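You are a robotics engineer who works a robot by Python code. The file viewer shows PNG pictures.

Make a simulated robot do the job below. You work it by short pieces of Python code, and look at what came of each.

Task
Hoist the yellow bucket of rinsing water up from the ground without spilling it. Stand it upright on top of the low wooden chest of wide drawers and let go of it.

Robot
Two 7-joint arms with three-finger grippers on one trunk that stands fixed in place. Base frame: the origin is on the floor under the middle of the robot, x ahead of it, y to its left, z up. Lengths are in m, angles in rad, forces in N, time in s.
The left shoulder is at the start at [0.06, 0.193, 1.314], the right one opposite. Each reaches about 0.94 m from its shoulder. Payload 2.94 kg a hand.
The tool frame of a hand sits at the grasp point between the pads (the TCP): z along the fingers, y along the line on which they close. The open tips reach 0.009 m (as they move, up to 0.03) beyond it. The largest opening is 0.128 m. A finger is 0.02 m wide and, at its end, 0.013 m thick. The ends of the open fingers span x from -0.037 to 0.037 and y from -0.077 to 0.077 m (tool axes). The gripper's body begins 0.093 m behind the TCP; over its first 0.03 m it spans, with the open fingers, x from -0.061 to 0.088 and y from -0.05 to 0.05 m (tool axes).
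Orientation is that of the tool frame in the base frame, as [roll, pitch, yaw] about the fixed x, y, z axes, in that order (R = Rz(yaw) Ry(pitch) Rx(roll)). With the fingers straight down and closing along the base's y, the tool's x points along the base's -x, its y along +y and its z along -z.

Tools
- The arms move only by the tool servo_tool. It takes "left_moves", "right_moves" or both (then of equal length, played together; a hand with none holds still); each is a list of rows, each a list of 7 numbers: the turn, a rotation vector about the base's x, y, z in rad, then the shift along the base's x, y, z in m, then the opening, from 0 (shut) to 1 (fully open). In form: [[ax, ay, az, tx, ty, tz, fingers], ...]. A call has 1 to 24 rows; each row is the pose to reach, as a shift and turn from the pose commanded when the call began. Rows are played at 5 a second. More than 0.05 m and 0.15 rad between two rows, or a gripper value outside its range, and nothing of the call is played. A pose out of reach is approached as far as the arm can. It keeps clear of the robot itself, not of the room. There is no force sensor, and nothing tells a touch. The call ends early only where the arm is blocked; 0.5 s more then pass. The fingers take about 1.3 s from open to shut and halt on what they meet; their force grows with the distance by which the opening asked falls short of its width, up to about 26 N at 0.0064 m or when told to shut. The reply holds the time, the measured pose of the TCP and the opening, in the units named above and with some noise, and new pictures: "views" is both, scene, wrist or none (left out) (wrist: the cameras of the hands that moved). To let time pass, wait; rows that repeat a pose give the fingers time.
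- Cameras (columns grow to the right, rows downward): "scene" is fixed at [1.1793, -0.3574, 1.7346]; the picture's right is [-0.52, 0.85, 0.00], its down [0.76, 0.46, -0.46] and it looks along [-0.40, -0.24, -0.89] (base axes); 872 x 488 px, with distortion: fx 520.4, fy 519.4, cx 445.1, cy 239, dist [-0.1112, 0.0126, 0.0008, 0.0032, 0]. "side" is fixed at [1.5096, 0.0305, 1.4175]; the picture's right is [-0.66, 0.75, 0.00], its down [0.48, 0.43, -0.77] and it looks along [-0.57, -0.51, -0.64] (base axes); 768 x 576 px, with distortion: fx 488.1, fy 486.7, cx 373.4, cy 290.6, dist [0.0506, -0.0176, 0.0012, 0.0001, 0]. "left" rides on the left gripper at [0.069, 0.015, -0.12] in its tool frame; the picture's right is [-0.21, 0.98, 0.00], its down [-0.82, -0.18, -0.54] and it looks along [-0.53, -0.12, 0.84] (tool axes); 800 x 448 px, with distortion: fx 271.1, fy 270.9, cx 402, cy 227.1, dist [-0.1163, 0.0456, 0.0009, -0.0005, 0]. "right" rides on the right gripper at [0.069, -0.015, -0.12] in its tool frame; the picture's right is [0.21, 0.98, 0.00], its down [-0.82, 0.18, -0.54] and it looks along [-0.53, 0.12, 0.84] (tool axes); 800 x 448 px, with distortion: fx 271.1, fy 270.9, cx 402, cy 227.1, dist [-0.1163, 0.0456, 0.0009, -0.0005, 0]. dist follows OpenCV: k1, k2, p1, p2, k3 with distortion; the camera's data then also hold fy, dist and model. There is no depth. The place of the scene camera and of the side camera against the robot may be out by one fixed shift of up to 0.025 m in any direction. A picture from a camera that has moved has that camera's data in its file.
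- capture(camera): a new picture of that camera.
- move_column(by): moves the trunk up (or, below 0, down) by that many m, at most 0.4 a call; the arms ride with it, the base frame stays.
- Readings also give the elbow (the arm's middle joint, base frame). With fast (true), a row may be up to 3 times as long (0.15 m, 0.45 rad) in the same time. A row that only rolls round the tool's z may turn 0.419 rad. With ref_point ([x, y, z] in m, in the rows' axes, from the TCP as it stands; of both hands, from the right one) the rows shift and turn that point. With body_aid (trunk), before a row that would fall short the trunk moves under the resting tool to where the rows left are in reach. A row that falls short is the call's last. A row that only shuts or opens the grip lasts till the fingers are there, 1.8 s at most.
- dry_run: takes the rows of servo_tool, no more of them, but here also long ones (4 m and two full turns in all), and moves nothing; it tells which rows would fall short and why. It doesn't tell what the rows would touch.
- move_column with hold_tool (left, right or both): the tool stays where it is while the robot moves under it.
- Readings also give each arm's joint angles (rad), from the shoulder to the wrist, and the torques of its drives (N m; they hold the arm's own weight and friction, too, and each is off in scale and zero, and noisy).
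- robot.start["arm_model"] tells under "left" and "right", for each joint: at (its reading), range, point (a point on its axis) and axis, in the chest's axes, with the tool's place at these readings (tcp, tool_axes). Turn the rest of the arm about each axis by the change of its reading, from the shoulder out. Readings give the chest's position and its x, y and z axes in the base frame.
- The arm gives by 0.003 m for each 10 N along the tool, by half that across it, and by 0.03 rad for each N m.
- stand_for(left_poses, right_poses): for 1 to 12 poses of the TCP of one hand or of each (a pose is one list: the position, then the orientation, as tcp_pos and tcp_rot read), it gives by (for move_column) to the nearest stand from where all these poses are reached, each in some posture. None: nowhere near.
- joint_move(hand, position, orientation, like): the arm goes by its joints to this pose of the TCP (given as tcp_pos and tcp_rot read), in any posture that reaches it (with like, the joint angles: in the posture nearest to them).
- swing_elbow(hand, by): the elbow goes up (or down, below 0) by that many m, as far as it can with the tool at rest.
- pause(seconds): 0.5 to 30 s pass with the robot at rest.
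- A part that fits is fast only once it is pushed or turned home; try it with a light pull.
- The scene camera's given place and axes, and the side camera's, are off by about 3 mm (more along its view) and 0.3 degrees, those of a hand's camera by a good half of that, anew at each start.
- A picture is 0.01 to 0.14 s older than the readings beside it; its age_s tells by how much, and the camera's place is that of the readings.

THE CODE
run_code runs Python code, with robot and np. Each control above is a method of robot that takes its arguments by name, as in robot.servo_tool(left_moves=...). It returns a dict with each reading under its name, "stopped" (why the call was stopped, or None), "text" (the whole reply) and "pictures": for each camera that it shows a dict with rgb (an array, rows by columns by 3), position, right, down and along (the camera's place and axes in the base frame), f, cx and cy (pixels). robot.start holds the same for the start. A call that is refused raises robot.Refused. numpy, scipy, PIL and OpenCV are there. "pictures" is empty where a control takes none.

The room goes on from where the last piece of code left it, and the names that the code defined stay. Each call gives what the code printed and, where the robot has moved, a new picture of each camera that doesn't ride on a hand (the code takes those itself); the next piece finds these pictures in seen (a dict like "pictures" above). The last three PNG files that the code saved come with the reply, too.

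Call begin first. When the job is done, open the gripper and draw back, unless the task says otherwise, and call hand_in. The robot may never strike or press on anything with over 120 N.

Request:
begin()

```text
The code runs in /workdir/runs/start0.
t: 0.0
left_tcp_pos: [0.5586, -0.0695, 0.9756]
left_tcp_rot: [-3.141, 0.0, -3.14]
left_width: 0.1278
left_joint angles: [1.485, 0.475, -1.122, 1.415, 1.267, -1.606, 1.197]
left_joint torques: [23.36, 5.51, 14.77, 2.61, -0.05, -0.39, 0.17]
left_elbow: [0.4113, 0.233, 1.2109]
right_tcp_pos: [0.3477, -0.4274, 0.9837]
right_tcp_rot: [3.141, 0.0, 3.141]
right_width: 0.1279
right_joint angles: [-0.4, 1.883, 0.209, 2.1, 1.609, -1.014, 0.536]
right_joint torques: [8.59, 11.12, 9.29, -1.54, -0.15, 0.12, -0.01]
right_elbow: [0.0871, -0.546, 1.3979]
trunk travel left (down, up): [-0.508, 0.039]
chest position: [0.0149, 0.0001, 1.3065]
chest axes: [[0.9632, -0.0002, -0.2688], [0.0002, 1.0, 0.0], [0.2688, 0.0, 0.9632]]
at 0 s; pictures: scene, side
```

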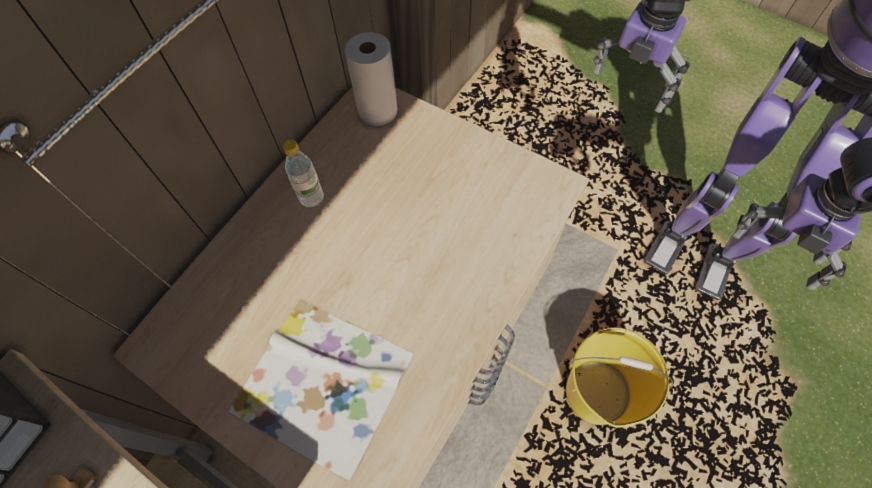

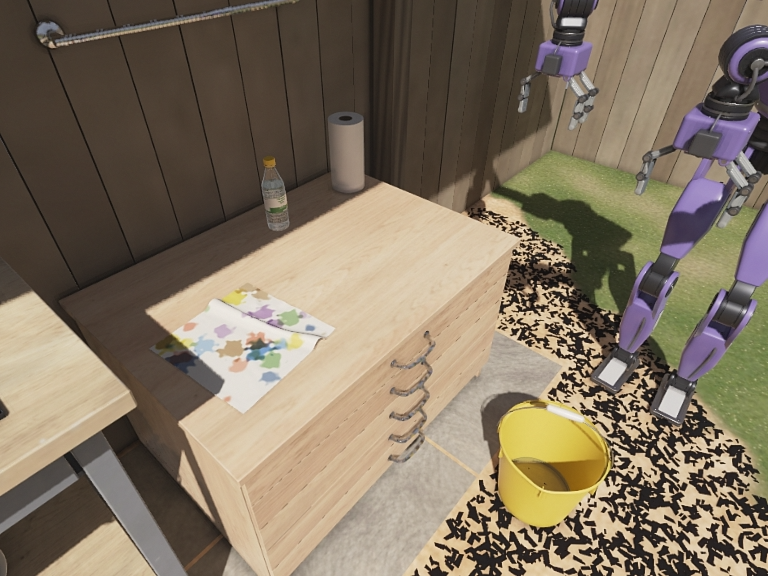

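```python
import cv2, json
from PIL import Image
print(robot.start.keys())
for k,v in robot.start['pictures'].items():
    print(k,{a:(b if a!='rgb' else b.shape) for a,b in v.items()})
print(json.dumps(robot.start['arm_model'],default=str))
L=robot.capture(camera='left'); R=robot.capture(camera='right')
print(L['text'])
print({a:(b if a!='rgb' else b.shape) for a,b in L['pictures']['left'].items()})
Image.fromarray(L['pictures']['left']['rgb']).save('l.png')
def crop(p,x0,y0,x1,y1,s,name):
    im=Image.fromarray(p['rgb']).crop((x0,y0,x1,y1)).resize(((x1-x0)*s,(y1-y0)*s),Image.BICUBIC); im.save(name)
S0=robot.start['pictures']
crop(S0['scene'],540,300,700,450,6,'a.png')
crop(S0['side'],470,380,630,540,6,'b.png')
```

```text
dict_keys(['stopped', 'text', 't', 'left_tcp_pos', 'left_tcp_rot', 'left_width', 'left_joint angles', 'left_joint torques', 'left_elbow', 'right_tcp_pos', 'right_tcp_rot', 'right_width', 'right_joint angles', 'right_joint torques', 'right_elbow', 'trunk travel left (down, up)', 'chest position', 'chest axes', 'pictures', 'arm_model'])
scene {'position': array([ 1.1793, -0.3574,  1.7346]), 'right': array([-0.5216,  0.8532,  0.    ]), 'down': array([ 0.7561,  0.4623, -0.4633]), 'along': array([-0.3952, -0.2417, -0.8862]), 'f': 520.4, 'cx': 445.1, 'cy': 239.0, 'fy': 519.4, 'dist': array([-0.1112,  0.0126,  0.0008,  0.0032,  0.    ]), 'model': 'radial', 'age_s': 0.039, 'rgb': (488, 872, 3)}
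right {'position': array([ 0.2795, -0.4417,  1.1036]), 'right': array([-2.146e-01,  9.767e-01, -8.000e-04]), 'down': array([0.8214, 0.181 , 0.5409]), 'along': array([ 0.5284,  0.1155, -0.8411]), 'f': 271.1, 'cx': 402.0, 'cy': 227.1, 'fy': 270.9, 'dist': array([-0.1163,  0.0456,  0.0009, -0.0005,  0.    ]), 'model': 'radial', 'age_s': 0.033, 'rgb': (448, 800, 3)}
left {'position': array([ 0.4906, -0.0546,  1.0947]), 'right': array([2.136e-01, 9.769e-01, 6.000e-04]), 'down': array([ 0.8217, -0.1801,  0.5406]), 'along': array([ 0.5282, -0.115 , -0.8413]), 'f': 271.1, 'cx': 402.0, 'cy': 227.1, 'fy': 270.9, 'dist': array([-0.1163,  0.0456,  0.0009, -0.0005,  0.    ]), 'model': 'radial', 'age_s': 0.038, 'rgb': (448, 800, 3)}
side {'position': array([1.5096, 0.0305, 1.4175]), 'right': array([-0.6629,  0.7487,  0.    ]), 'down': array([ 0.4801,  0.4251, -0.7673]), 'along': array([-0.5745, -0.5087, -0.6412]), 'f': 488.1, 'cx': 373.4, 'cy': 290.6, 'fy': 486.7, 'dist': array([ 0.0506, -0.0176,  0.0012,  0.0001,  0.    ]), 'model': 'radial', 'age_s': 0.056, 'rgb': (576, 768, 3)}
{"left": {"at": [1.4858, 0.47543, -1.12277, 1.41581, 1.26641, -1.6057, 1.19747], "range": [[-1.15192, 2.96706], [-0.40143, 2.56563], [-2.56563, 2.56563], [0.03491, 2.51327], [-2.86234, 2.86234], [-2.00713, 2.00713], [-3.00197, 3.00197]], "point": [[0.02, 0.1256, 0.0], [0.0415, 0.1927, 0.0189], [0.1486, 0.2136, 0.0158], [0.4047, 0.232, 0.0128], [0.4709, 0.1426, 0.0254], [0.5492, -0.0699, 0.0554], [0.5639, -0.0699, 0.0025]], "axis": [[0.0, -0.9553, -0.2955], [0.0849, -0.2945, 0.9519], [-0.9811, -0.1914, 0.0283], [-0.0012, -0.1403, -0.9901], [-0.3426, 0.9302, -0.1314], [-0.8966, -0.3656, -0.2499], [-0.2684, -0.0002, 0.9633]], "slides": [false, false, false, false, false, false, false], "tcp": [0.613, -0.0699, -0.1738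], "tool_axes": [[-0.9633, -0.001, -0.2684], [-0.001, 1.0, 0.0], [0.2684, 0.0002, -0.9633]]}, "right": {"at": [-0.40038, 1.88321, 0.20874, 2.09981, 1.60867, -1.01439, 0.53564], "range": [[-1.15192, 2.96706], [-0.40143, 2.56563], [-2.56563, 2.56563], [0.03491, 2.51327], [-2.86234, 2.86234], [-2.00713, 2.00713], [-3.00197, 3.00197]], "point": [[0.02, -0.1256, 0.0], [0.0116, -0.1981, 0.0016], [0.0121, -0.302, 0.0351], [0.0441, -0.5463, 0.1074], [0.1506, -0.5262, 0.0792], [0.3436, -0.427, 0.0079], [0.3584, -0.427, -0.0451]], "axis": [[0.0, -0.9553, 0.2955], [-0.9209, 0.1152, 0.3723], [0.0048, -0.9519, 0.3063], [0.1904, 0.3016, 0.9342], [0.8451, 0.4339, -0.3123], [0.492, -0.8598, 0.1369], [0.2687, 0.0004, -0.9632]], "slides": [false, false, false, false, false, false, false], "tcp": [0.4076, -0.4269, -0.2214], "tool_axes": [[-0.9632, -0.0003, -0.2687], [-0.0004, 1.0, 0.0003], [0.2687, 0.0004, -0.9632]]}}
taken
{'position': array([ 0.4906, -0.0546,  1.0947]), 'right': array([2.136e-01, 9.769e-01, 6.000e-04]), 'down': array([ 0.8217, -0.1801,  0.5406]), 'along': array([ 0.5282, -0.115 , -0.8413]), 'f': 271.1, 'cx': 402.0, 'cy': 227.1, 'fy': 270.9, 'dist': array([-0.1163,  0.0456,  0.0009, -0.0005,  0.    ]), 'model': 'radial', 'age_s': 0.038, 'rgb': (448, 800, 3)}
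at 0 s; pictures: l.png, a.png, b.png
```

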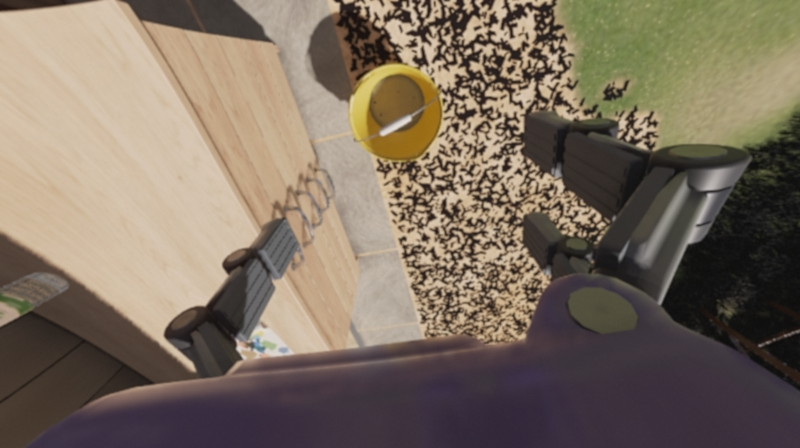

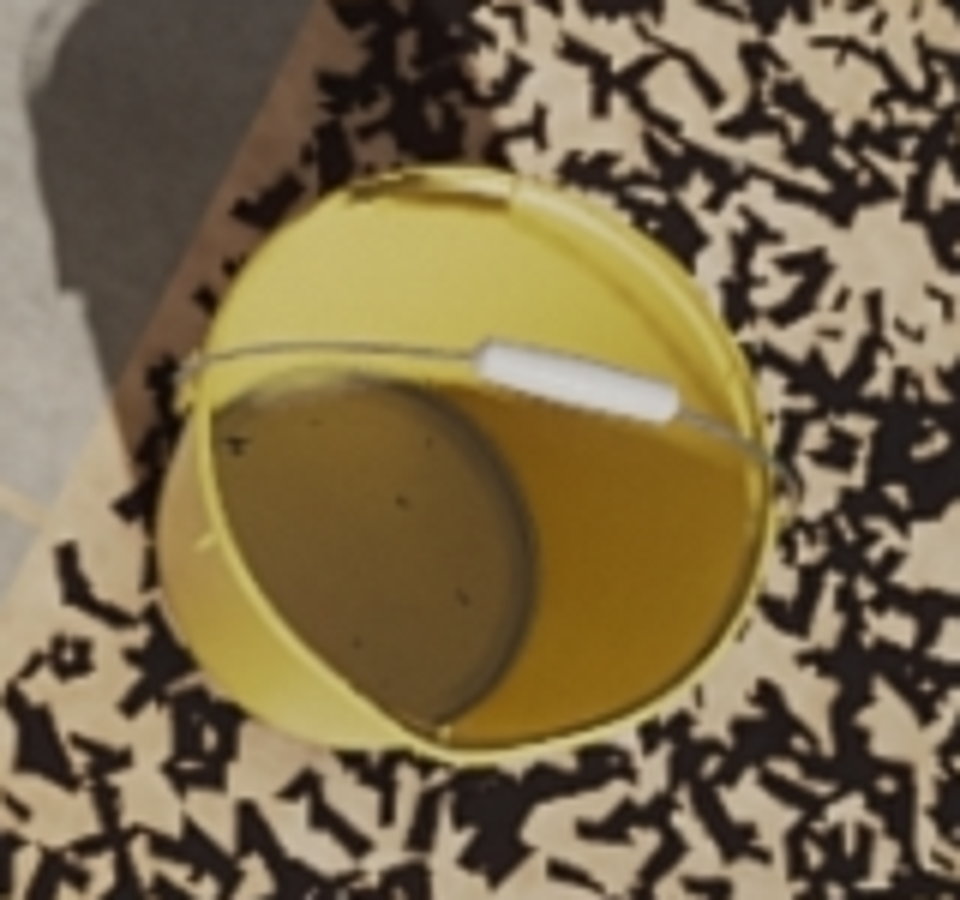

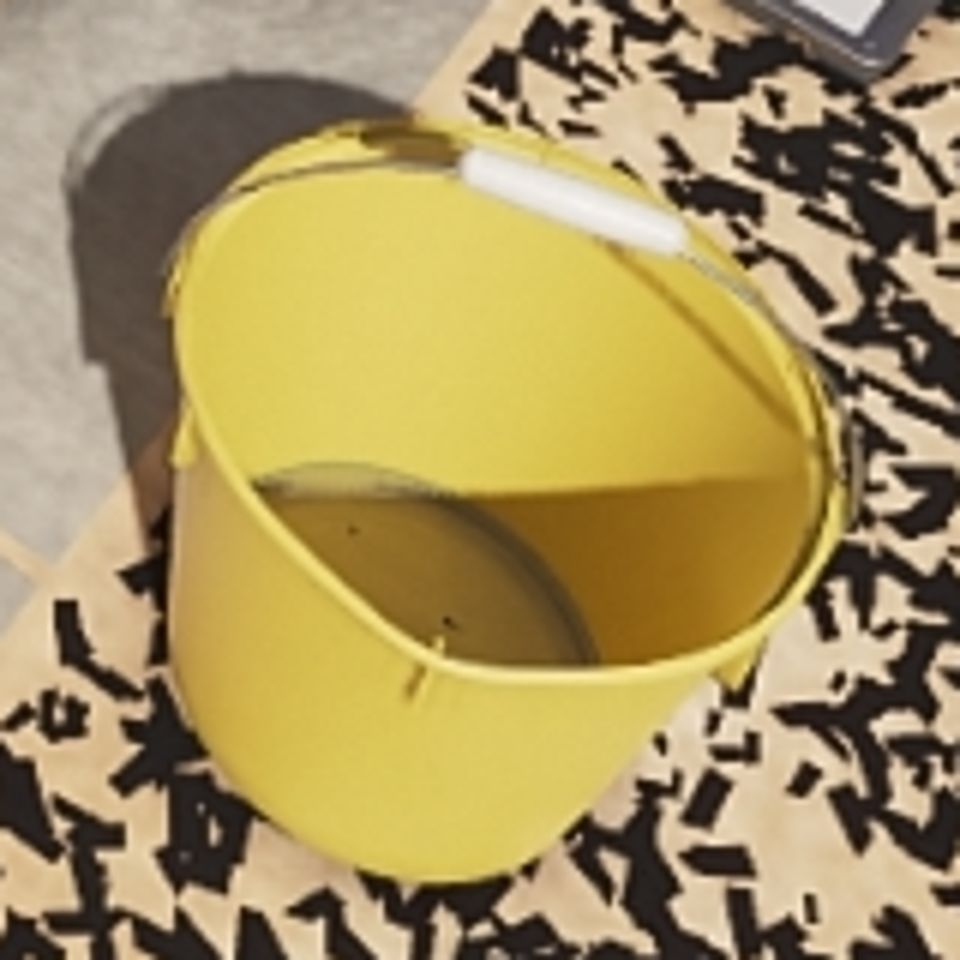

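```python
def K(p): return np.array([[p['f'],0,p['cx']],[0,p['fy'],p['cy']],[0,0,1.]])
def Rm(p): return np.array([p['right'],p['down'],p['along']])
def ray(p,uv):
    n=cv2.undistortPointsIter(np.array([[uv]],float),K(p),np.array(p['dist'],float),None,None,(cv2.TERM_CRITERIA_COUNT|cv2.TERM_CRITERIA_EPS,100,1e-10))[0,0]
    d=Rm(p).T@np.array([n[0],n[1],1.]); return np.array(p['position']),d/np.linalg.norm(d)
def proj(p,X):
    X=np.atleast_2d(X); c=(X-p['position'])@Rm(p).T
    return cv2.projectPoints(c.astype(float),np.zeros(3),np.zeros(3),K(p),np.array(p['dist'],float))[0][:,0]
def tri(*obs):
    A=np.zeros((3,3));b=np.zeros(3)
    for p,uv in obs:
        o,d=ray(p,uv);M=np.eye(3)-np.outer(d,d);A+=M;b+=M@o
    X=np.linalg.solve(A,b)
    return X.round(4),[np.round(proj(p,X)[0]-uv,1) for p,uv in obs]
def onz(p,uv,z):
    o,d=ray(p,uv);return (o+d*(z-o[2])/d[2]).round(4)
sc,sd,l0=S0['scene'],S0['side'],L['pictures']['left']
def c6(x0,y0,x,y,s=6): return (x0+x/s-0.5,y0+y/s-0.5)
print('gripA',tri((sc,c6(540,300,483,362)),(sd,c6(470,380,465,168))))
print('gripB',tri((sc,c6(540,300,678,405)),(sd,c6(470,380,688,240))))
print('gripA',tri((sc,c6(540,300,483,362)),(sd,c6(470,380,465,168)),(l0,(380,133))))
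print('gripB',tri((sc,c6(540,300,678,405)),(sd,c6(470,380,688,240)),(l0,(412,117))))
print('pivA',tri((sc,c6(540,300,182,400)),(sd,c6(470,380,170,300))))
print('pivB',tri((sc,c6(540,300,790,500)),(sd,c6(470,380,850,510))))
print('corner near',tri((sc,(587,179)),(sd,(518,240))))
print('corner back',tri((sc,(114,354)),(sd,(60,300))))
for uv in [(518,240),(60,300),(241,483),(365,176),(333,172)]: print(onz(sd,uv,0.68))
crop(l0,330,40,470,180,6,'a.png')
Image.fromarray(R['pictures']['right']['rgb']).save('r.png')
```

```text
gripA (array([ 0.6519, -0.1461,  0.4008]), [array([-0.5,  0.1]), array([ 0.5, -0.1])])
gripB (array([ 0.6255, -0.0634,  0.4013]), [array([-0.3,  0.1]), array([ 0.3, -0.1])])
gripA (array([ 0.6436, -0.1456,  0.3883]), [array([-0.6, -1.2]), array([1.1, 1. ]), array([-0.1,  0.8])])
gripB (array([ 0.6202, -0.0608,  0.3933]), [array([ 0.2, -0.4]), array([1.4, 1.1]), array([-1.5,  0.7])])
pivA (array([ 0.6832, -0.2402,  0.2482]), [array([-0.2,  0.1]), array([ 0.2, -0.1])])
pivB (array([0.5812, 0.0322, 0.2529]), [array([-1.3,  0.2]), array([ 1.5, -0.2])])
corner near (array([ 0.34  , -0.4411,  0.6176]), [array([-0.8,  0.2]), array([ 0.7, -0.2])])
corner back (array([ 1.3307, -1.1535,  0.6204]), [array([ 0., -0.]), array([-0.1, -0. ])])
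[ 0.4333 -0.4054  0.68  ]
[ 1.344  -1.0648  0.68  ]
[ 1.3457 -0.3955  0.68  ]
[ 0.4279 -0.964   0.68  ]
[ 0.4771 -1.0626  0.68  ]
at 0 s; pictures: a.png, r.png
```

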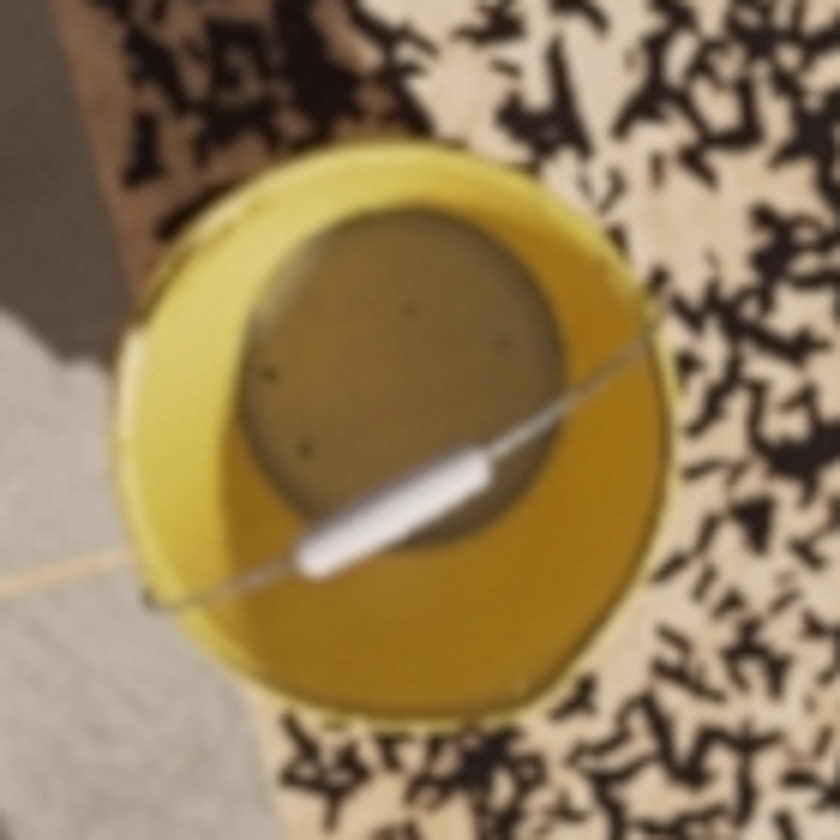

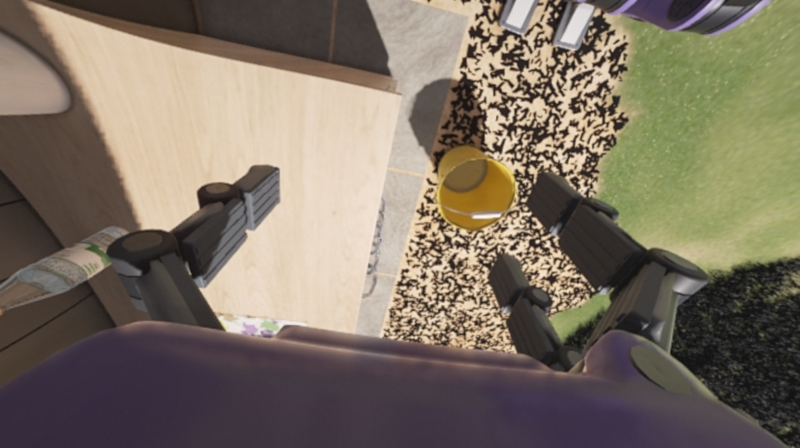

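```python
from scipy.spatial.transform import Rotation as Ro
state={'r':robot.start}
def upd(r):
    state['r']=r; return r
def pose(h,r=None):
    r=r or state['r']; return np.array(r[h+'_tcp_pos']),Ro.from_euler('xyz',r[h+'_tcp_rot'])
def down(yaw): return Ro.from_euler('z',yaw)*Ro.from_euler('xyz',[np.pi,0,np.pi])
def P(p,R): return list(map(float,p))+list(map(float,R.as_euler('xyz')))
def rows(dp,dr,g,n=None,vmax=0.035,wmax=0.12):
    dp=np.array(dp,float);dr=np.array(dr,float)
    if n is None: n=int(min(24,max(4,np.ceil(1.6*max(np.linalg.norm(dp)/vmax,np.linalg.norm(dr)/wmax)))))
    s=0.5-0.5*np.cos(np.pi*np.arange(1,n+1)/n)
    return [list(map(float,np.r_[dr*a,dp*a,g])) for a in s]
def delta(h,p,R=None):
    p0,R0=pose(h); return np.array(p)-p0,((R*R0.inv()).as_rotvec() if R is not None else np.zeros(3))
def go(h,p,R=None,g=1,n=None,views='wrist',**k):
    dp,dr=delta(h,p,R)
    r=upd(robot.servo_tool(**{h+'_moves':rows(dp,dr,g,n)},views=views,**k)); return r
for yaw in (-70.7,109.3):
    Rg=down(np.radians(yaw))
    print(yaw,robot.stand_for(right_poses=[P([0.635,-0.105,0.39],Rg)])['text'])
    for pp in ([0.54,-0.65,1.02],[0.54,-0.65,1.08],[0.58,-0.68,1.08]):
        print(pp,robot.stand_for(right_poses=[P(pp,Rg)])['text'])
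dp,dr=delta('left',[0.38,0.42,1.0])
print(robot.dry_run(left_moves=rows(dp,dr,1))['text'])
```

```text
-70.7 by: -0.5
[0.54, -0.65, 1.02] by: -0.1
[0.54, -0.65, 1.08] by: -0.1
[0.58, -0.68, 1.08] by: None
109.3 by: -0.3
[0.54, -0.65, 1.02] by: -0.1
[0.54, -0.65, 1.08] by: -0.1
[0.58, -0.68, 1.08] by: None
every row is in reach
at 0 s; pictures: scene, side
```

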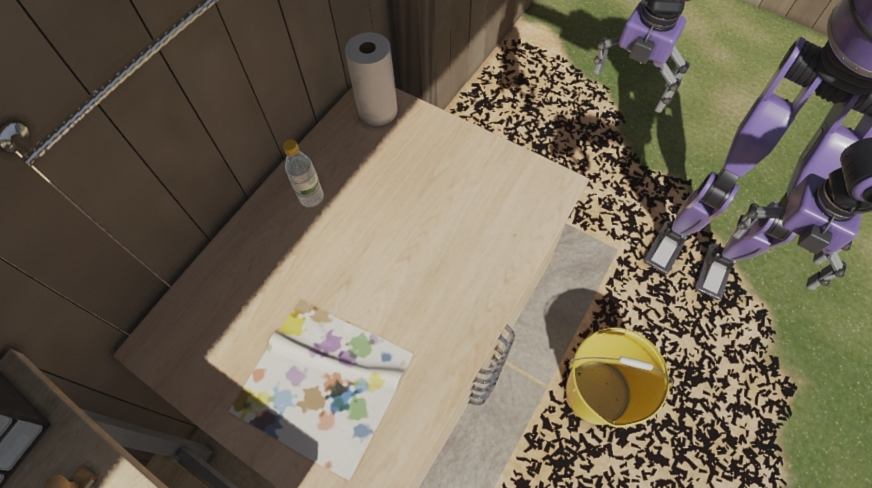

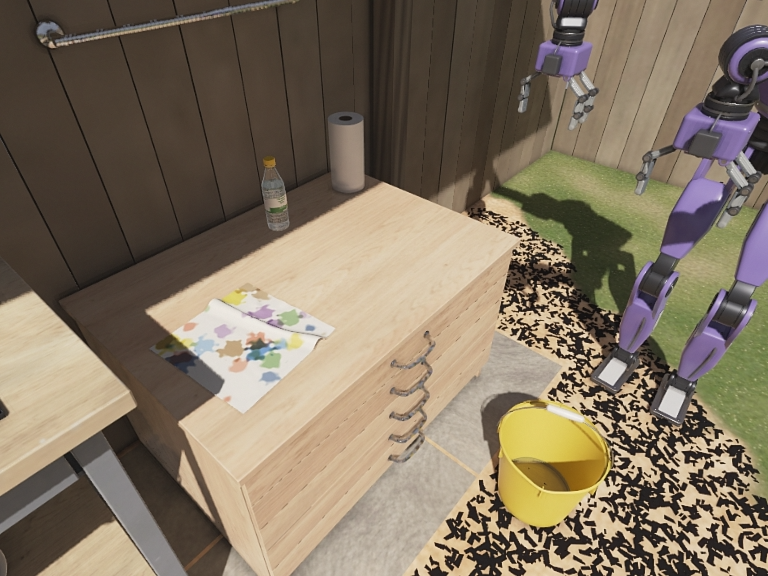

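```python
r=go('left',[0.38,0.42,1.0],n=24); print(r['text'])
l1=r['pictures']['left']
for yaw in (-70.7,109.3):
    dp,dr=delta('right',[0.58,-0.12,0.95],down(np.radians(yaw)))
    print(yaw,robot.dry_run(right_moves=rows(dp,dr,1,24))['text'])
r0=R['pictures']['right']
print(tri((r0,(401,94)),(sc,(587,179)),(sd,(518,240))))
```

```text
t: 5.2
left_tcp_pos: [0.3822, 0.4199, 0.9993]
left_tcp_rot: [-3.141, 0.0, -3.14]
left_width: 0.1278
left_joint angles: [0.792, 1.866, -0.915, 2.098, 1.63, -1.082, 0.539]
left_joint torques: [7.84, 18.14, 13.32, -0.91, -0.2, -0.26, 0.18]
left_elbow: [0.1075, 0.5459, 1.3919]
right_tcp_pos: [0.3477, -0.4273, 0.9836]
right_tcp_rot: [3.141, 0.0, 3.141]
right_width: 0.1279
right_joint angles: [-0.4, 1.876, 0.213, 2.101, 1.606, -1.021, 0.536]
right_joint torques: [8.68, 11.18, 9.45, -1.39, -0.22, 0.03, 0.0]
right_elbow: [0.0854, -0.5468, 1.3968]
left joints allow a turn about the tool's z of: [3.491, -2.443]
trunk travel left (down, up): [-0.508, 0.039]
chest position: [0.0151, 0.0002, 1.3063]
chest axes: [[0.9629, 0.0, -0.2697], [0.0, 1.0, 0.0], [0.2697, 0.0, 0.9629]]
-70.7 every row is in reach
109.3 every row is in reach
(array([ 0.3326, -0.4394,  0.6116]), [array([-4.2,  0.8]), array([ 0.4, -0.2]), array([2.1, 0.6])])
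at 5 s; pictures: scene, side
```

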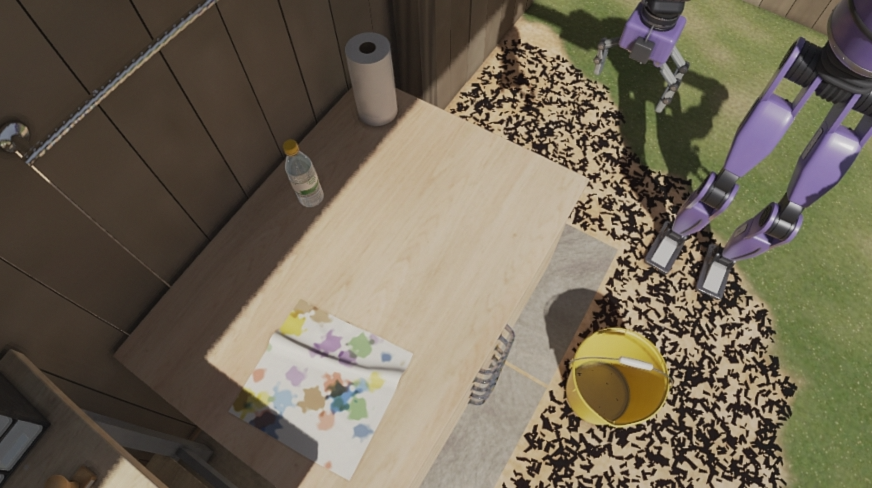

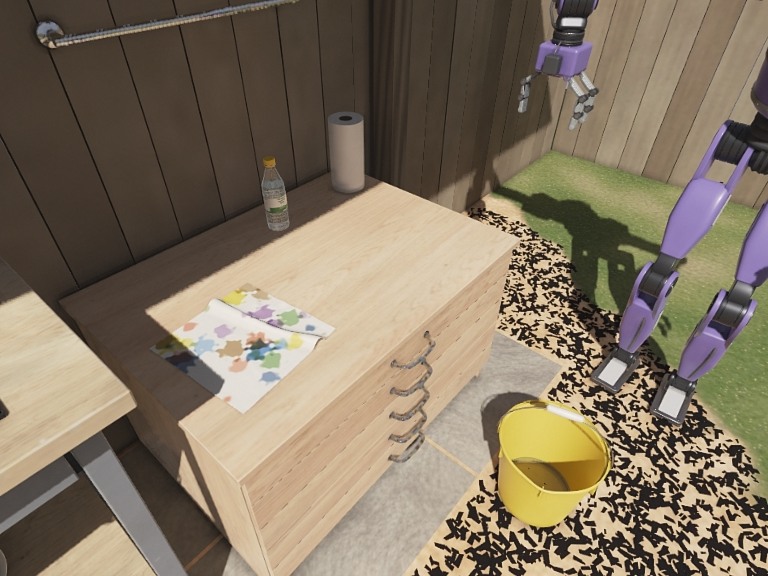

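```python
Rg=down(np.radians(109.3))
r=go('right',[0.60,-0.12,0.92],Rg,n=24); print(r['text'])
r1=r['pictures']['right']; Image.fromarray(r1['rgb']).save('r.png')
```

```text
t: 10.7
left_tcp_pos: [0.382, 0.4199, 0.9994]
left_tcp_rot: [-3.141, 0.0, -3.14]
left_width: 0.1278
left_joint angles: [0.792, 1.866, -0.913, 2.098, 1.628, -1.084, 0.539]
left_joint torques: [7.72, 18.23, 13.26, -1.27, -0.09, -0.32, 0.17]
left_elbow: [0.1075, 0.5459, 1.3919]
right_tcp_pos: [0.601, -0.1205, 0.9213]
right_tcp_rot: [3.141, -0.001, -1.234]
right_width: 0.1279
right_joint angles: [1.218, 0.74, -0.922, 1.433, 1.159, -1.587, -1.066]
right_joint torques: [25.15, 7.83, 10.21, 3.45, -0.22, 0.03, 0.01]
right_elbow: [0.3558, -0.3481, 1.1674]
right joints allow a turn about the tool's z of: [4.538, -1.92]
trunk travel left (down, up): [-0.508, 0.039]
chest position: [0.015, 0.0001, 1.3063]
chest axes: [[0.963, 0.0, -0.2695], [0.0, 1.0, 0.0], [0.2695, 0.0, 0.963]]
at 11 s; pictures: scene, side, r.png
```

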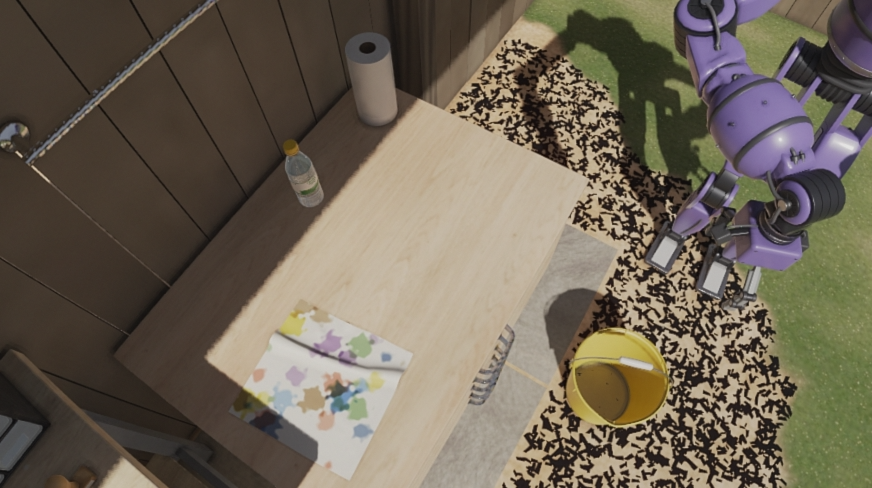

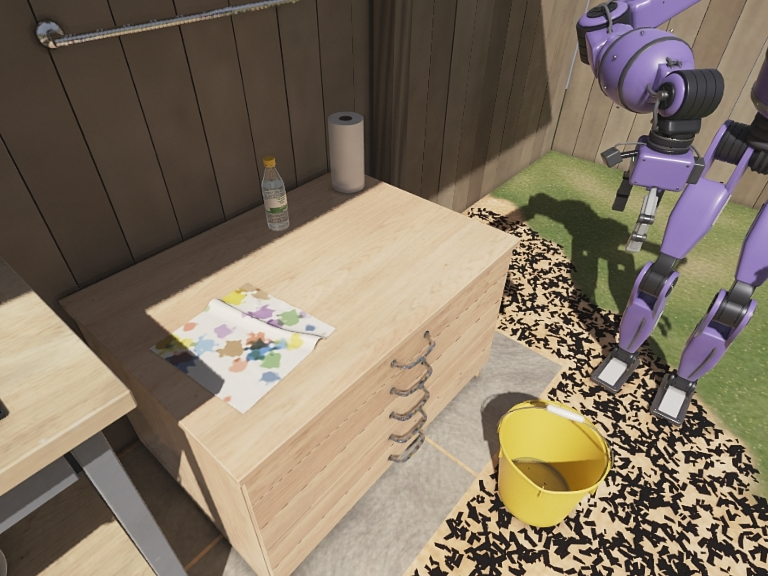

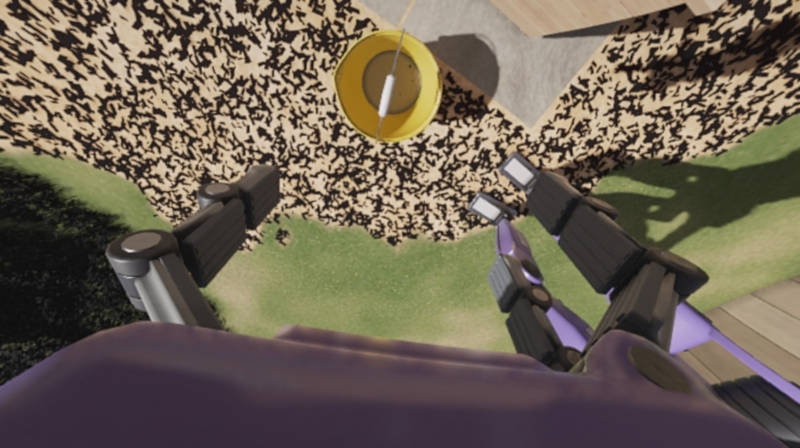

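```python
r=upd(robot.move_column(by=-0.2)); print(r['text'])
r2=robot.capture(camera='right')['pictures']['right']; Image.fromarray(r2['rgb']).save('r.png')
```

```text
t: 13.7
left_tcp_pos: [0.3814, 0.4198, 0.7993]
left_tcp_rot: [-3.141, 0.0, -3.139]
left_width: 0.1278
left_joint angles: [0.721, 2.239, -0.782, 2.248, 1.778, -0.723, 0.494]
left_joint torques: [4.66, 17.61, 10.73, -2.26, -0.18, -0.45, 0.23]
left_elbow: [0.1645, 0.5046, 1.2849]
right_tcp_pos: [0.6002, -0.1205, 0.7218]
right_tcp_rot: [3.139, 0.001, -1.234]
right_width: 0.1279
right_joint angles: [1.349, 0.85, -0.728, 1.693, 1.075, -1.728, -0.969]
right_joint torques: [22.33, 7.29, 9.89, 3.47, -0.29, 0.06, -0.1]
right_elbow: [0.3808, -0.3728, 0.9209]
trunk travel left (down, up): [-0.308, 0.239]
chest position: [0.0729, -0.0009, 1.106]
chest axes: [[0.828, -0.0001, -0.5607], [0.0, 1.0, -0.0001], [0.5607, 0.0001, 0.828]]
at 14 s; pictures: scene, side, r.png
```

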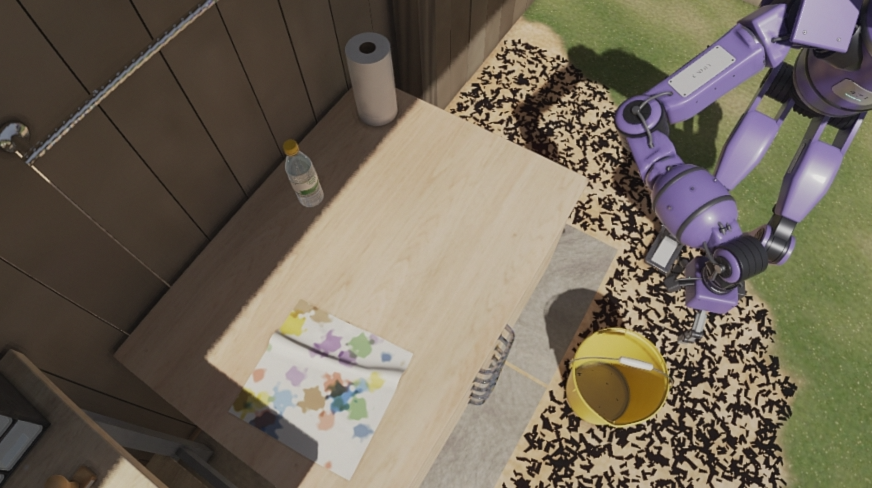

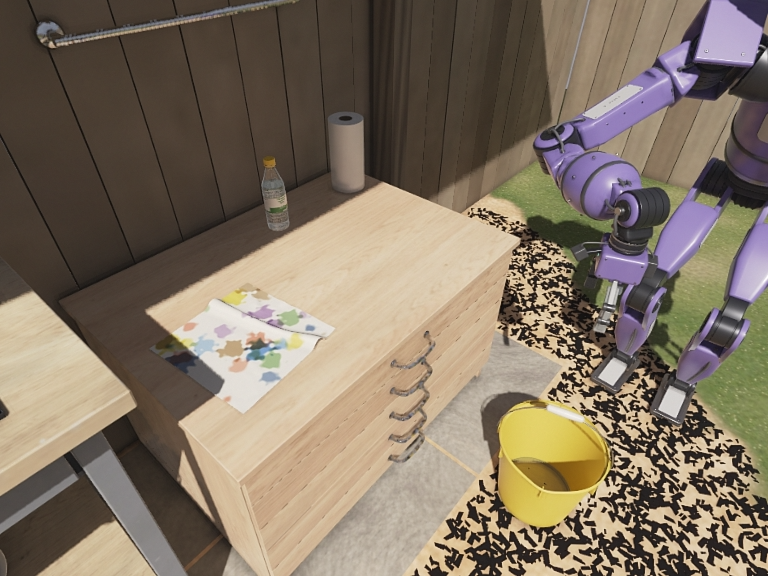

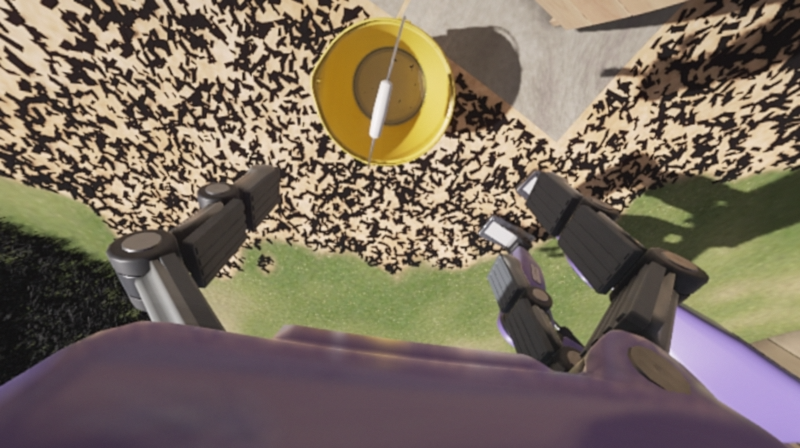

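```python
r=upd(robot.move_column(by=-0.13)); print(r['text'])
r3=robot.capture(camera='right')['pictures']['right']; Image.fromarray(r3['rgb']).save('r.png')
crop(r2,340,60,420,160,8,'a.png')
crop(r3,330,70,420,190,8,'b.png')
dp,dr=delta('right',[0.632,-0.104,0.38])
print(robot.dry_run(right_moves=rows(dp,dr,1,12))['text'])
```

```text
t: 15.9
left_tcp_pos: [0.3799, 0.42, 0.669]
left_tcp_rot: [-3.141, -0.002, -3.14]
left_width: 0.1278
left_joint angles: [0.808, 2.375, -0.881, 2.323, 1.805, -0.574, 0.464]
left_joint torques: [3.67, 16.8, 9.29, -2.61, -0.15, -0.27, 0.2]
left_elbow: [0.1976, 0.4761, 1.1847]
right_tcp_pos: [0.6003, -0.1181, 0.5923]
right_tcp_rot: [3.141, 0.001, -1.234]
right_width: 0.1279
right_joint angles: [1.386, 0.895, -0.675, 1.813, 1.056, -1.768, -0.915]
right_joint torques: [20.51, 8.38, 10.04, 3.97, -0.26, 0.04, 0.0]
right_elbow: [0.3945, -0.3819, 0.7777]
trunk travel left (down, up): [-0.178, 0.369]
chest position: [0.1022, -0.0009, 0.9789]
chest axes: [[0.7573, -0.0001, -0.6531], [0.0, 1.0, -0.0001], [0.6531, 0.0001, 0.7573]]
every row is in reach
at 16 s; pictures: scene, side, r.png, a.png, b.png
```

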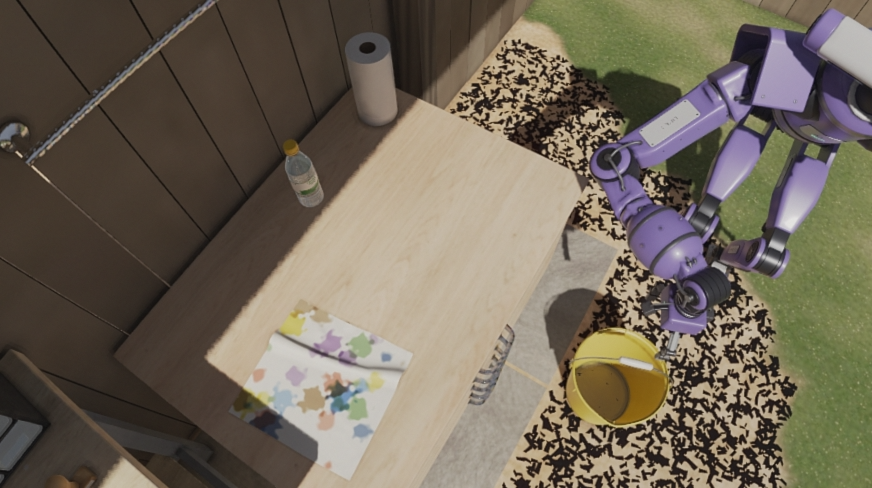

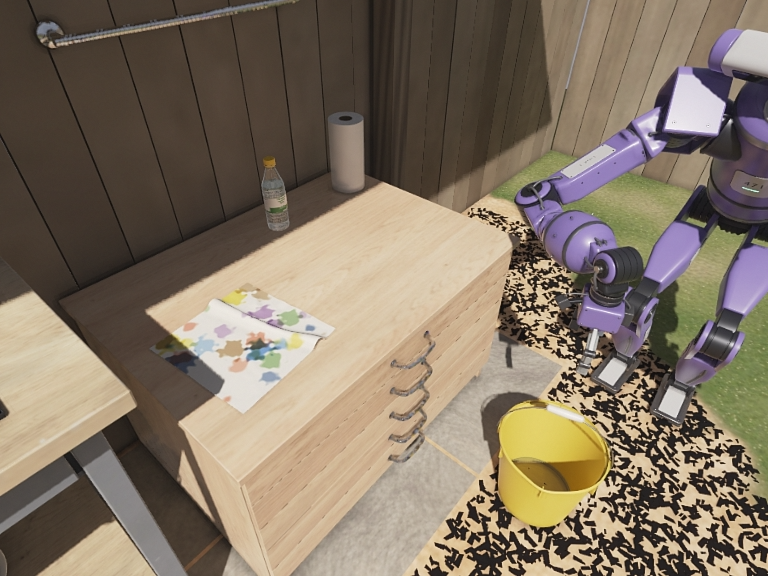

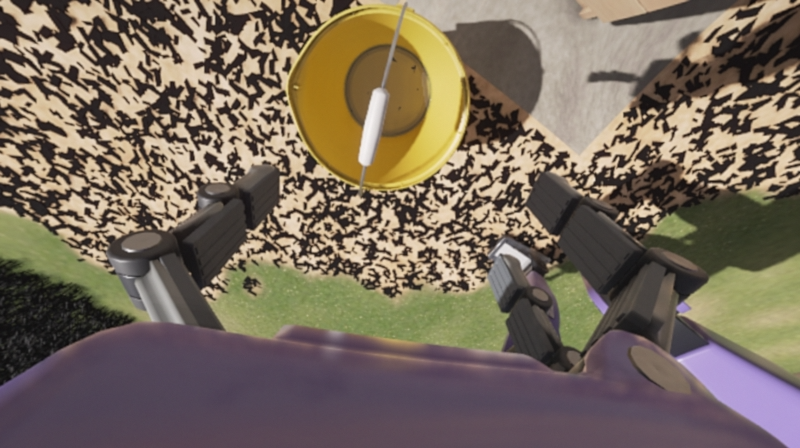

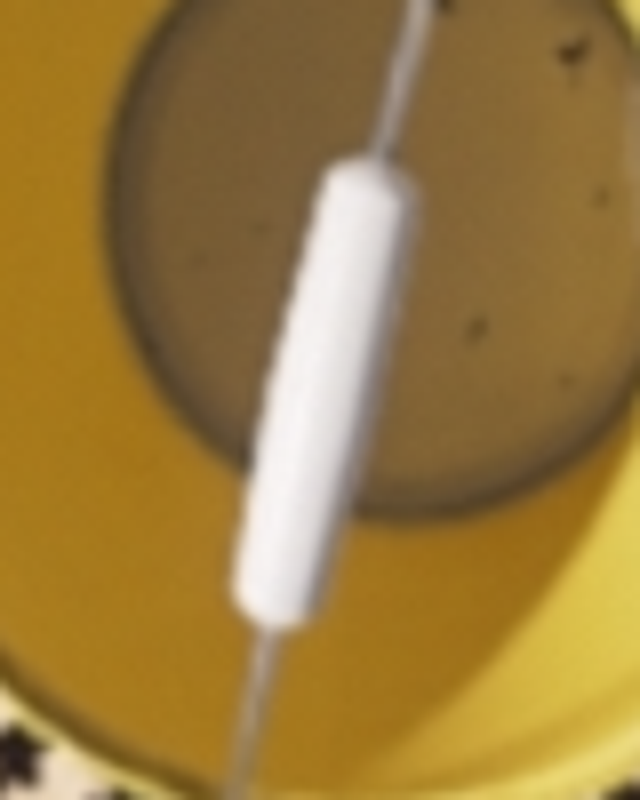

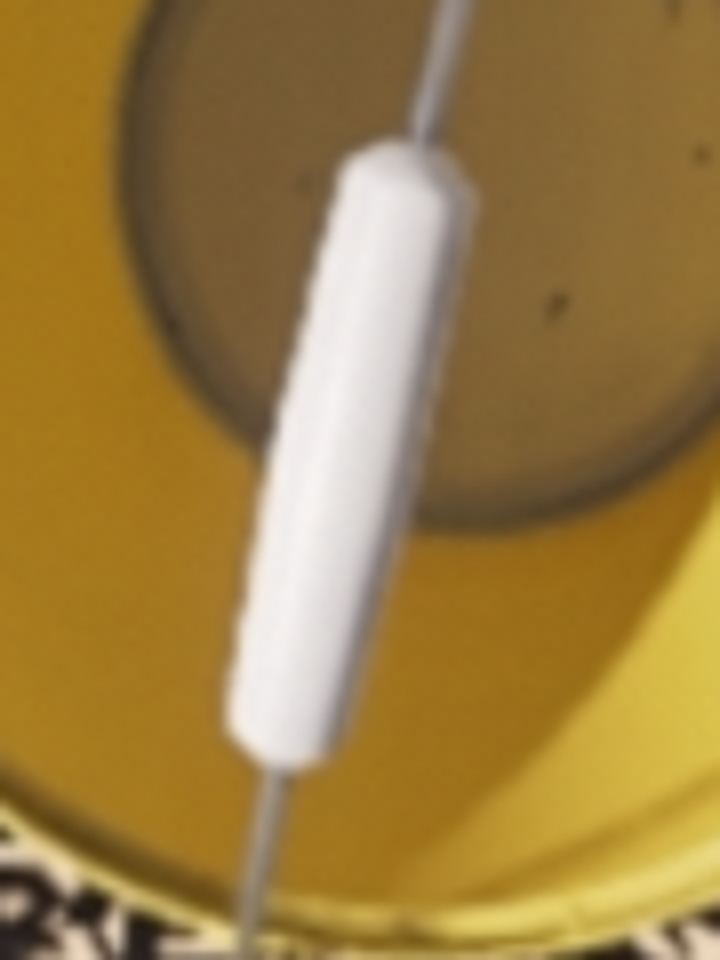

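```python
A_obs=[(r2,c6(340,60,372,178,8)),(r3,c6(330,70,410,175,8)),(l0,c6(330,40,303,563))]
B_obs=[(r2,c6(340,60,275,608,8)),(r3,c6(330,70,283,738,8)),(l0,c6(330,40,487,462))]
print(tri(*A_obs),tri(*B_obs))
print(tri(*A_obs,(sd,c6(470,380,465,168))),tri(*B_obs,(sd,c6(470,380,688,240))))
r=go('right',[0.632,-0.104,0.50],Rg,n=10); print(r['text'])
r4=r['pictures']['right']; Image.fromarray(r4['rgb']).save('r.png')
crop(r4,340,60,460,220,6,'a.png')
```

```text
(array([ 0.642 , -0.1429,  0.3966]), [array([0.9, 0.2]), array([ 0.3, -0.6]), array([0.6, 0.4])]) (array([ 0.6189, -0.0598,  0.386 ]), [array([0.2, 0. ]), array([-0.1, -0.1]), array([0.1, 0.1])])
(array([ 0.6429, -0.1443,  0.3908]), [array([ 1. , -1.2]), array([ 0.5, -2.8]), array([0.3, 0.3]), array([2. , 0.5])]) (array([ 0.6188, -0.0621,  0.3927]), [array([ 0.6, -0.1]), array([0.2, 0.3]), array([-0.8,  0.7]), array([1.1, 0.6])])
t: 18.4
left_tcp_pos: [0.38, 0.42, 0.6685]
left_tcp_rot: [-3.141, -0.002, -3.139]
left_width: 0.1278
left_joint angles: [0.806, 2.374, -0.881, 2.323, 1.803, -0.576, 0.464]
left_joint torques: [4.23, 16.81, 9.0, -2.29, -0.04, -0.32, 0.15]
left_elbow: [0.1973, 0.4761, 1.1828]
right_tcp_pos: [0.6328, -0.1055, 0.4984]
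right_tcp_rot: [-3.141, 0.001, -1.234]
right_width: 0.1279
right_joint angles: [1.375, 0.775, -0.766, 1.541, 0.935, -1.587, -1.037]
right_joint torques: [21.54, 7.4, 9.11, 5.14, -0.29, 0.08, 0.0]
right_elbow: [0.3968, -0.3469, 0.7488]
right joints allow a turn about the tool's z of: [0.0, -2.094]
trunk travel left (down, up): [-0.178, 0.369]
chest position: [0.1022, -0.001, 0.9789]
chest axes: [[0.7572, 0.0, -0.6531], [0.0, 1.0, 0.0], [0.6531, 0.0, 0.7572]]
at 18 s; pictures: scene, side, r.png, a.png
```

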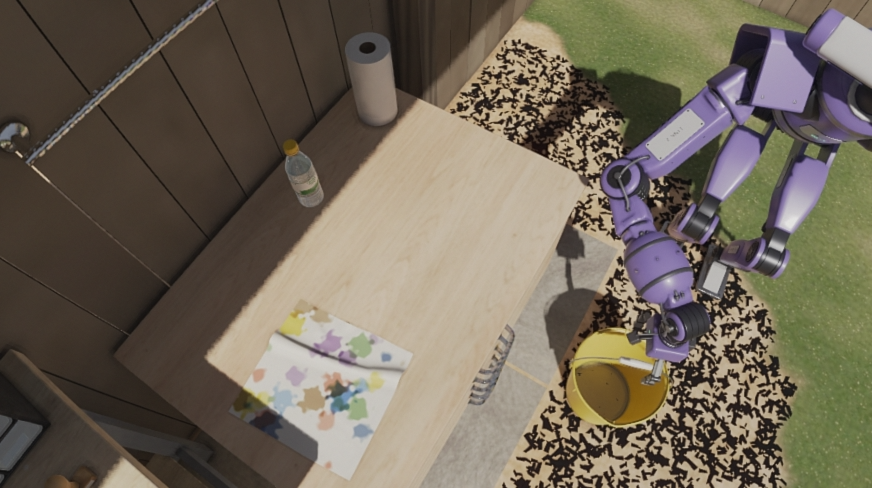

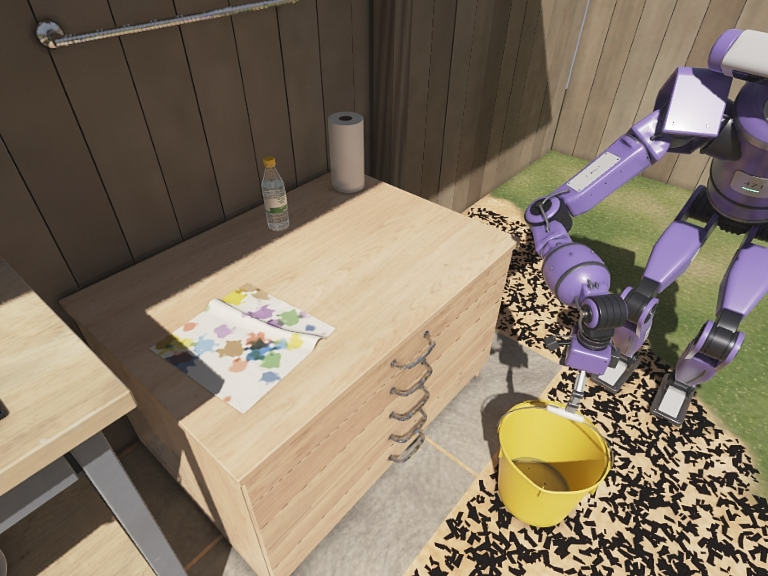

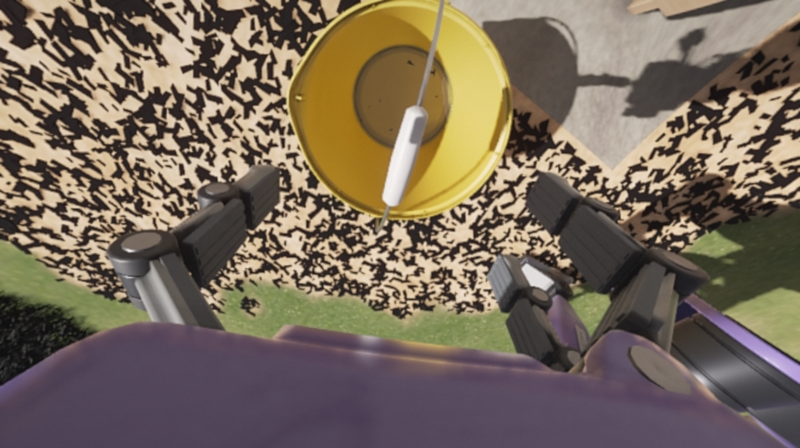

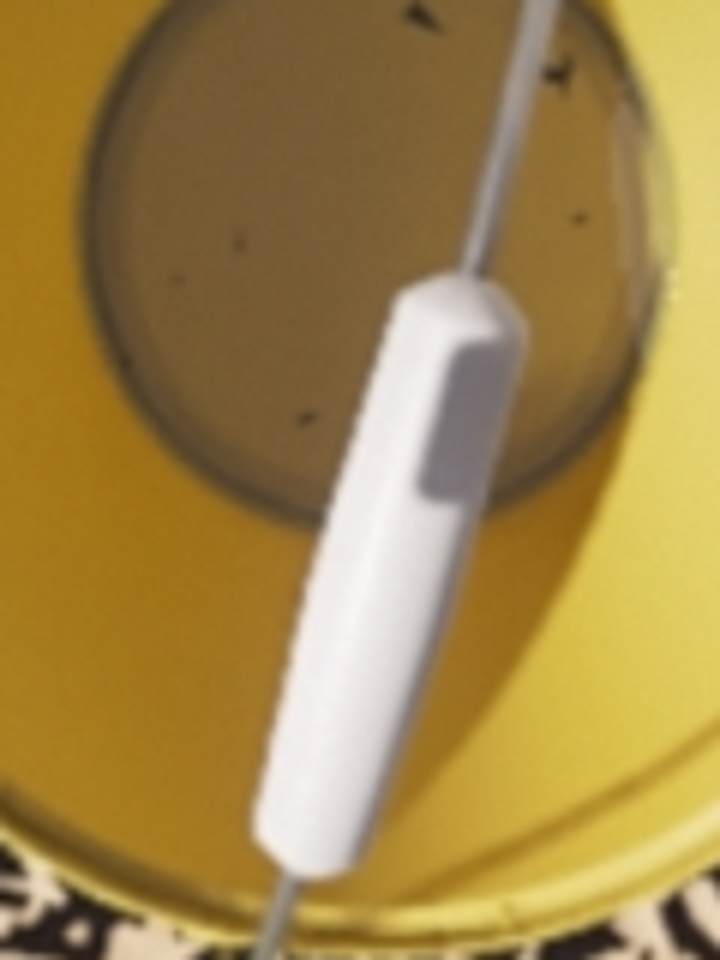

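```python
A4=(r4,c6(340,60,460,320));B4=(r4,c6(340,60,306,838))
A,_=tri(*A_obs,A4);B,_=tri(*B_obs,B4);print(tri(*A_obs,A4),tri(*B_obs,B4))
for z in (0.385,0.39,0.395):
    a=onz(*A4,z);b=onz(*B4,z);print(z,a,b,(a+b)/2,np.linalg.norm(a-b),np.degrees(np.arctan2(*(b-a)[[1,0]])))
    a=onz(*A_obs[1],z);b=onz(*B_obs[1],z);print(z,a,b,(a+b)/2,np.linalg.norm(a-b),np.degrees(np.arctan2(*(b-a)[[1,0]])))
print('width',np.linalg.norm(onz(r4,c6(340,60,313,570),0.39)-onz(r4,c6(340,60,457,605),0.39)))
# rim circle
pts=[(290,100),(297,150),(325,193),(370,215),(420,219),(465,200),(498,162),(512,110),(501,58),(470,15),(320,35)]
from scipy.optimize import least_squares
for z in (0.25,0.27):
    Q=np.array([onz(r4,u,z)[:2] for u in pts[1:]])
    s=least_squares(lambda x:np.linalg.norm(Q-x[:2],axis=1)-x[2],[0.63,-0.1,0.14]);print(z,s.x,s.fun.round(3))
```

```text
(array([ 0.6417, -0.142 ,  0.4008]), [array([0.6, 1.1]), array([-0.2,  0.7]), array([0.8, 0.6]), array([ 2.3, -3.5])]) (array([ 0.6187, -0.0601,  0.3884]), [array([0.2, 0.3]), array([-0. ,  0.5]), array([-0. ,  0.2]), array([-0.1, -0.8])])
0.385 [ 0.6397 -0.1371  0.385 ] [ 0.6174 -0.0578  0.385 ] [ 0.62855 -0.09745  0.385  ] 0.08237584597441173 105.7065454439781
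0.385 [ 0.6421 -0.1409  0.385 ] [ 0.6187 -0.0594  0.385 ] [ 0.6304  -0.10015  0.385  ] 0.08479274733136082 106.0196492590132
0.39 [ 0.6404 -0.1377  0.39  ] [ 0.6185 -0.0601  0.39  ] [ 0.62945 -0.0989   0.39   ] 0.08063107341465817 105.75994172562447
0.39 [ 0.642  -0.1414  0.39  ] [ 0.6191 -0.0613  0.39  ] [ 0.63055 -0.10135  0.39   ] 0.08330918316728356 105.95484285541487
0.395 [ 0.641  -0.1383  0.395 ] [ 0.6196 -0.0624  0.395 ] [ 0.6303  -0.10035  0.395  ] 0.07885917828636056 105.7457946198594
0.395 [ 0.642 -0.142  0.395] [ 0.6194 -0.0631  0.395 ] [ 0.6307  -0.10255  0.395  ] 0.08207295535071221 105.98375290239814
width 0.02131525275477632
0.25 [ 0.62904516 -0.09569628  0.14590769] [ 0.002  0.004 -0.003 -0.001 -0.    -0.     0.001  0.     0.002 -0.004]
0.27 [ 0.63130049 -0.09940618  0.13798387] [ 0.002  0.003 -0.003 -0.001 -0.    -0.     0.001  0.     0.002 -0.004]
at 18 s; pictures: none, as the robot has not moved
```

```python
Rg=down(np.radians(106))
r=go('right',[0.630,-0.101,0.45],Rg,g=0.55,n=8); print(r['right_tcp_pos'],r['right_tcp_rot'],r['right_elbow'],r['stopped'])
r5=r['pictures']['right']
r=go('right',[0.630,-0.101,0.39],Rg,g=0.55,n=8); print(r['text'])
r6=r['pictures']['right']
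def mark(p,pts,name,box=None,s=1):
    im=p['rgb'].copy()
    x0,y0=0,0
    if box: x0,y0,x1,y1=box; im=im[y0:y1,x0:x1]
    im=cv2.resize(im,None,fx=s,fy=s,interpolation=cv2.INTER_CUBIC)
    for u in proj(p,np.array(pts,float)):
        cv2.drawMarker(im,(int((u[0]-x0+.5)*s),int((u[1]-y0+.5)*s)),(255,0,0),cv2.MARKER_CROSS,12,1)
    Image.fromarray(im).save(name)
p,Rr=pose('right')
mark(r6,[p,p+Rr.apply([0.043,0,0]),p+Rr.apply([-0.043,0,0])],'r.png',(200,50,600,400),3)
sdn=robot.capture(camera='side')['pictures']['side']
mark(sdn,[p],'a.png',(500,320,640,460),6)
```

```text
[0.6288, -0.1006, 0.4475] [-3.138, 0.001, -1.289] [0.3942, -0.3395, 0.7364] None
t: 22.4
left_tcp_pos: [0.3799, 0.419, 0.6694]
left_tcp_rot: [-3.141, -0.002, -3.139]
left_width: 0.1278
left_joint angles: [0.815, 2.382, -0.885, 2.325, 1.813, -0.574, 0.456]
left_joint torques: [4.37, 16.69, 9.08, -2.43, -0.06, -0.35, 0.19]
left_elbow: [0.1975, 0.4753, 1.184]
right_tcp_pos: [0.6307, -0.101, 0.3908]
right_tcp_rot: [3.135, 0.001, -1.291]
right_width: 0.0707
right_joint angles: [1.375, 0.696, -0.935, 1.292, 0.916, -1.337, -1.026]
right_joint torques: [21.72, 6.29, 8.35, 4.98, -0.28, 0.02, 0.02]
right_elbow: [0.3954, -0.3192, 0.7276]
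right joints allow a turn about the tool's z of: [0.0, -2.094]
trunk travel left (down, up): [-0.178, 0.369]
chest position: [0.104, -0.0001, 0.9757]
chest axes: [[0.7559, 0.0, -0.6547], [0.0, 1.0, 0.0], [0.6547, 0.0, 0.7559]]
at 22 s; pictures: scene, side, r.png, a.png
```

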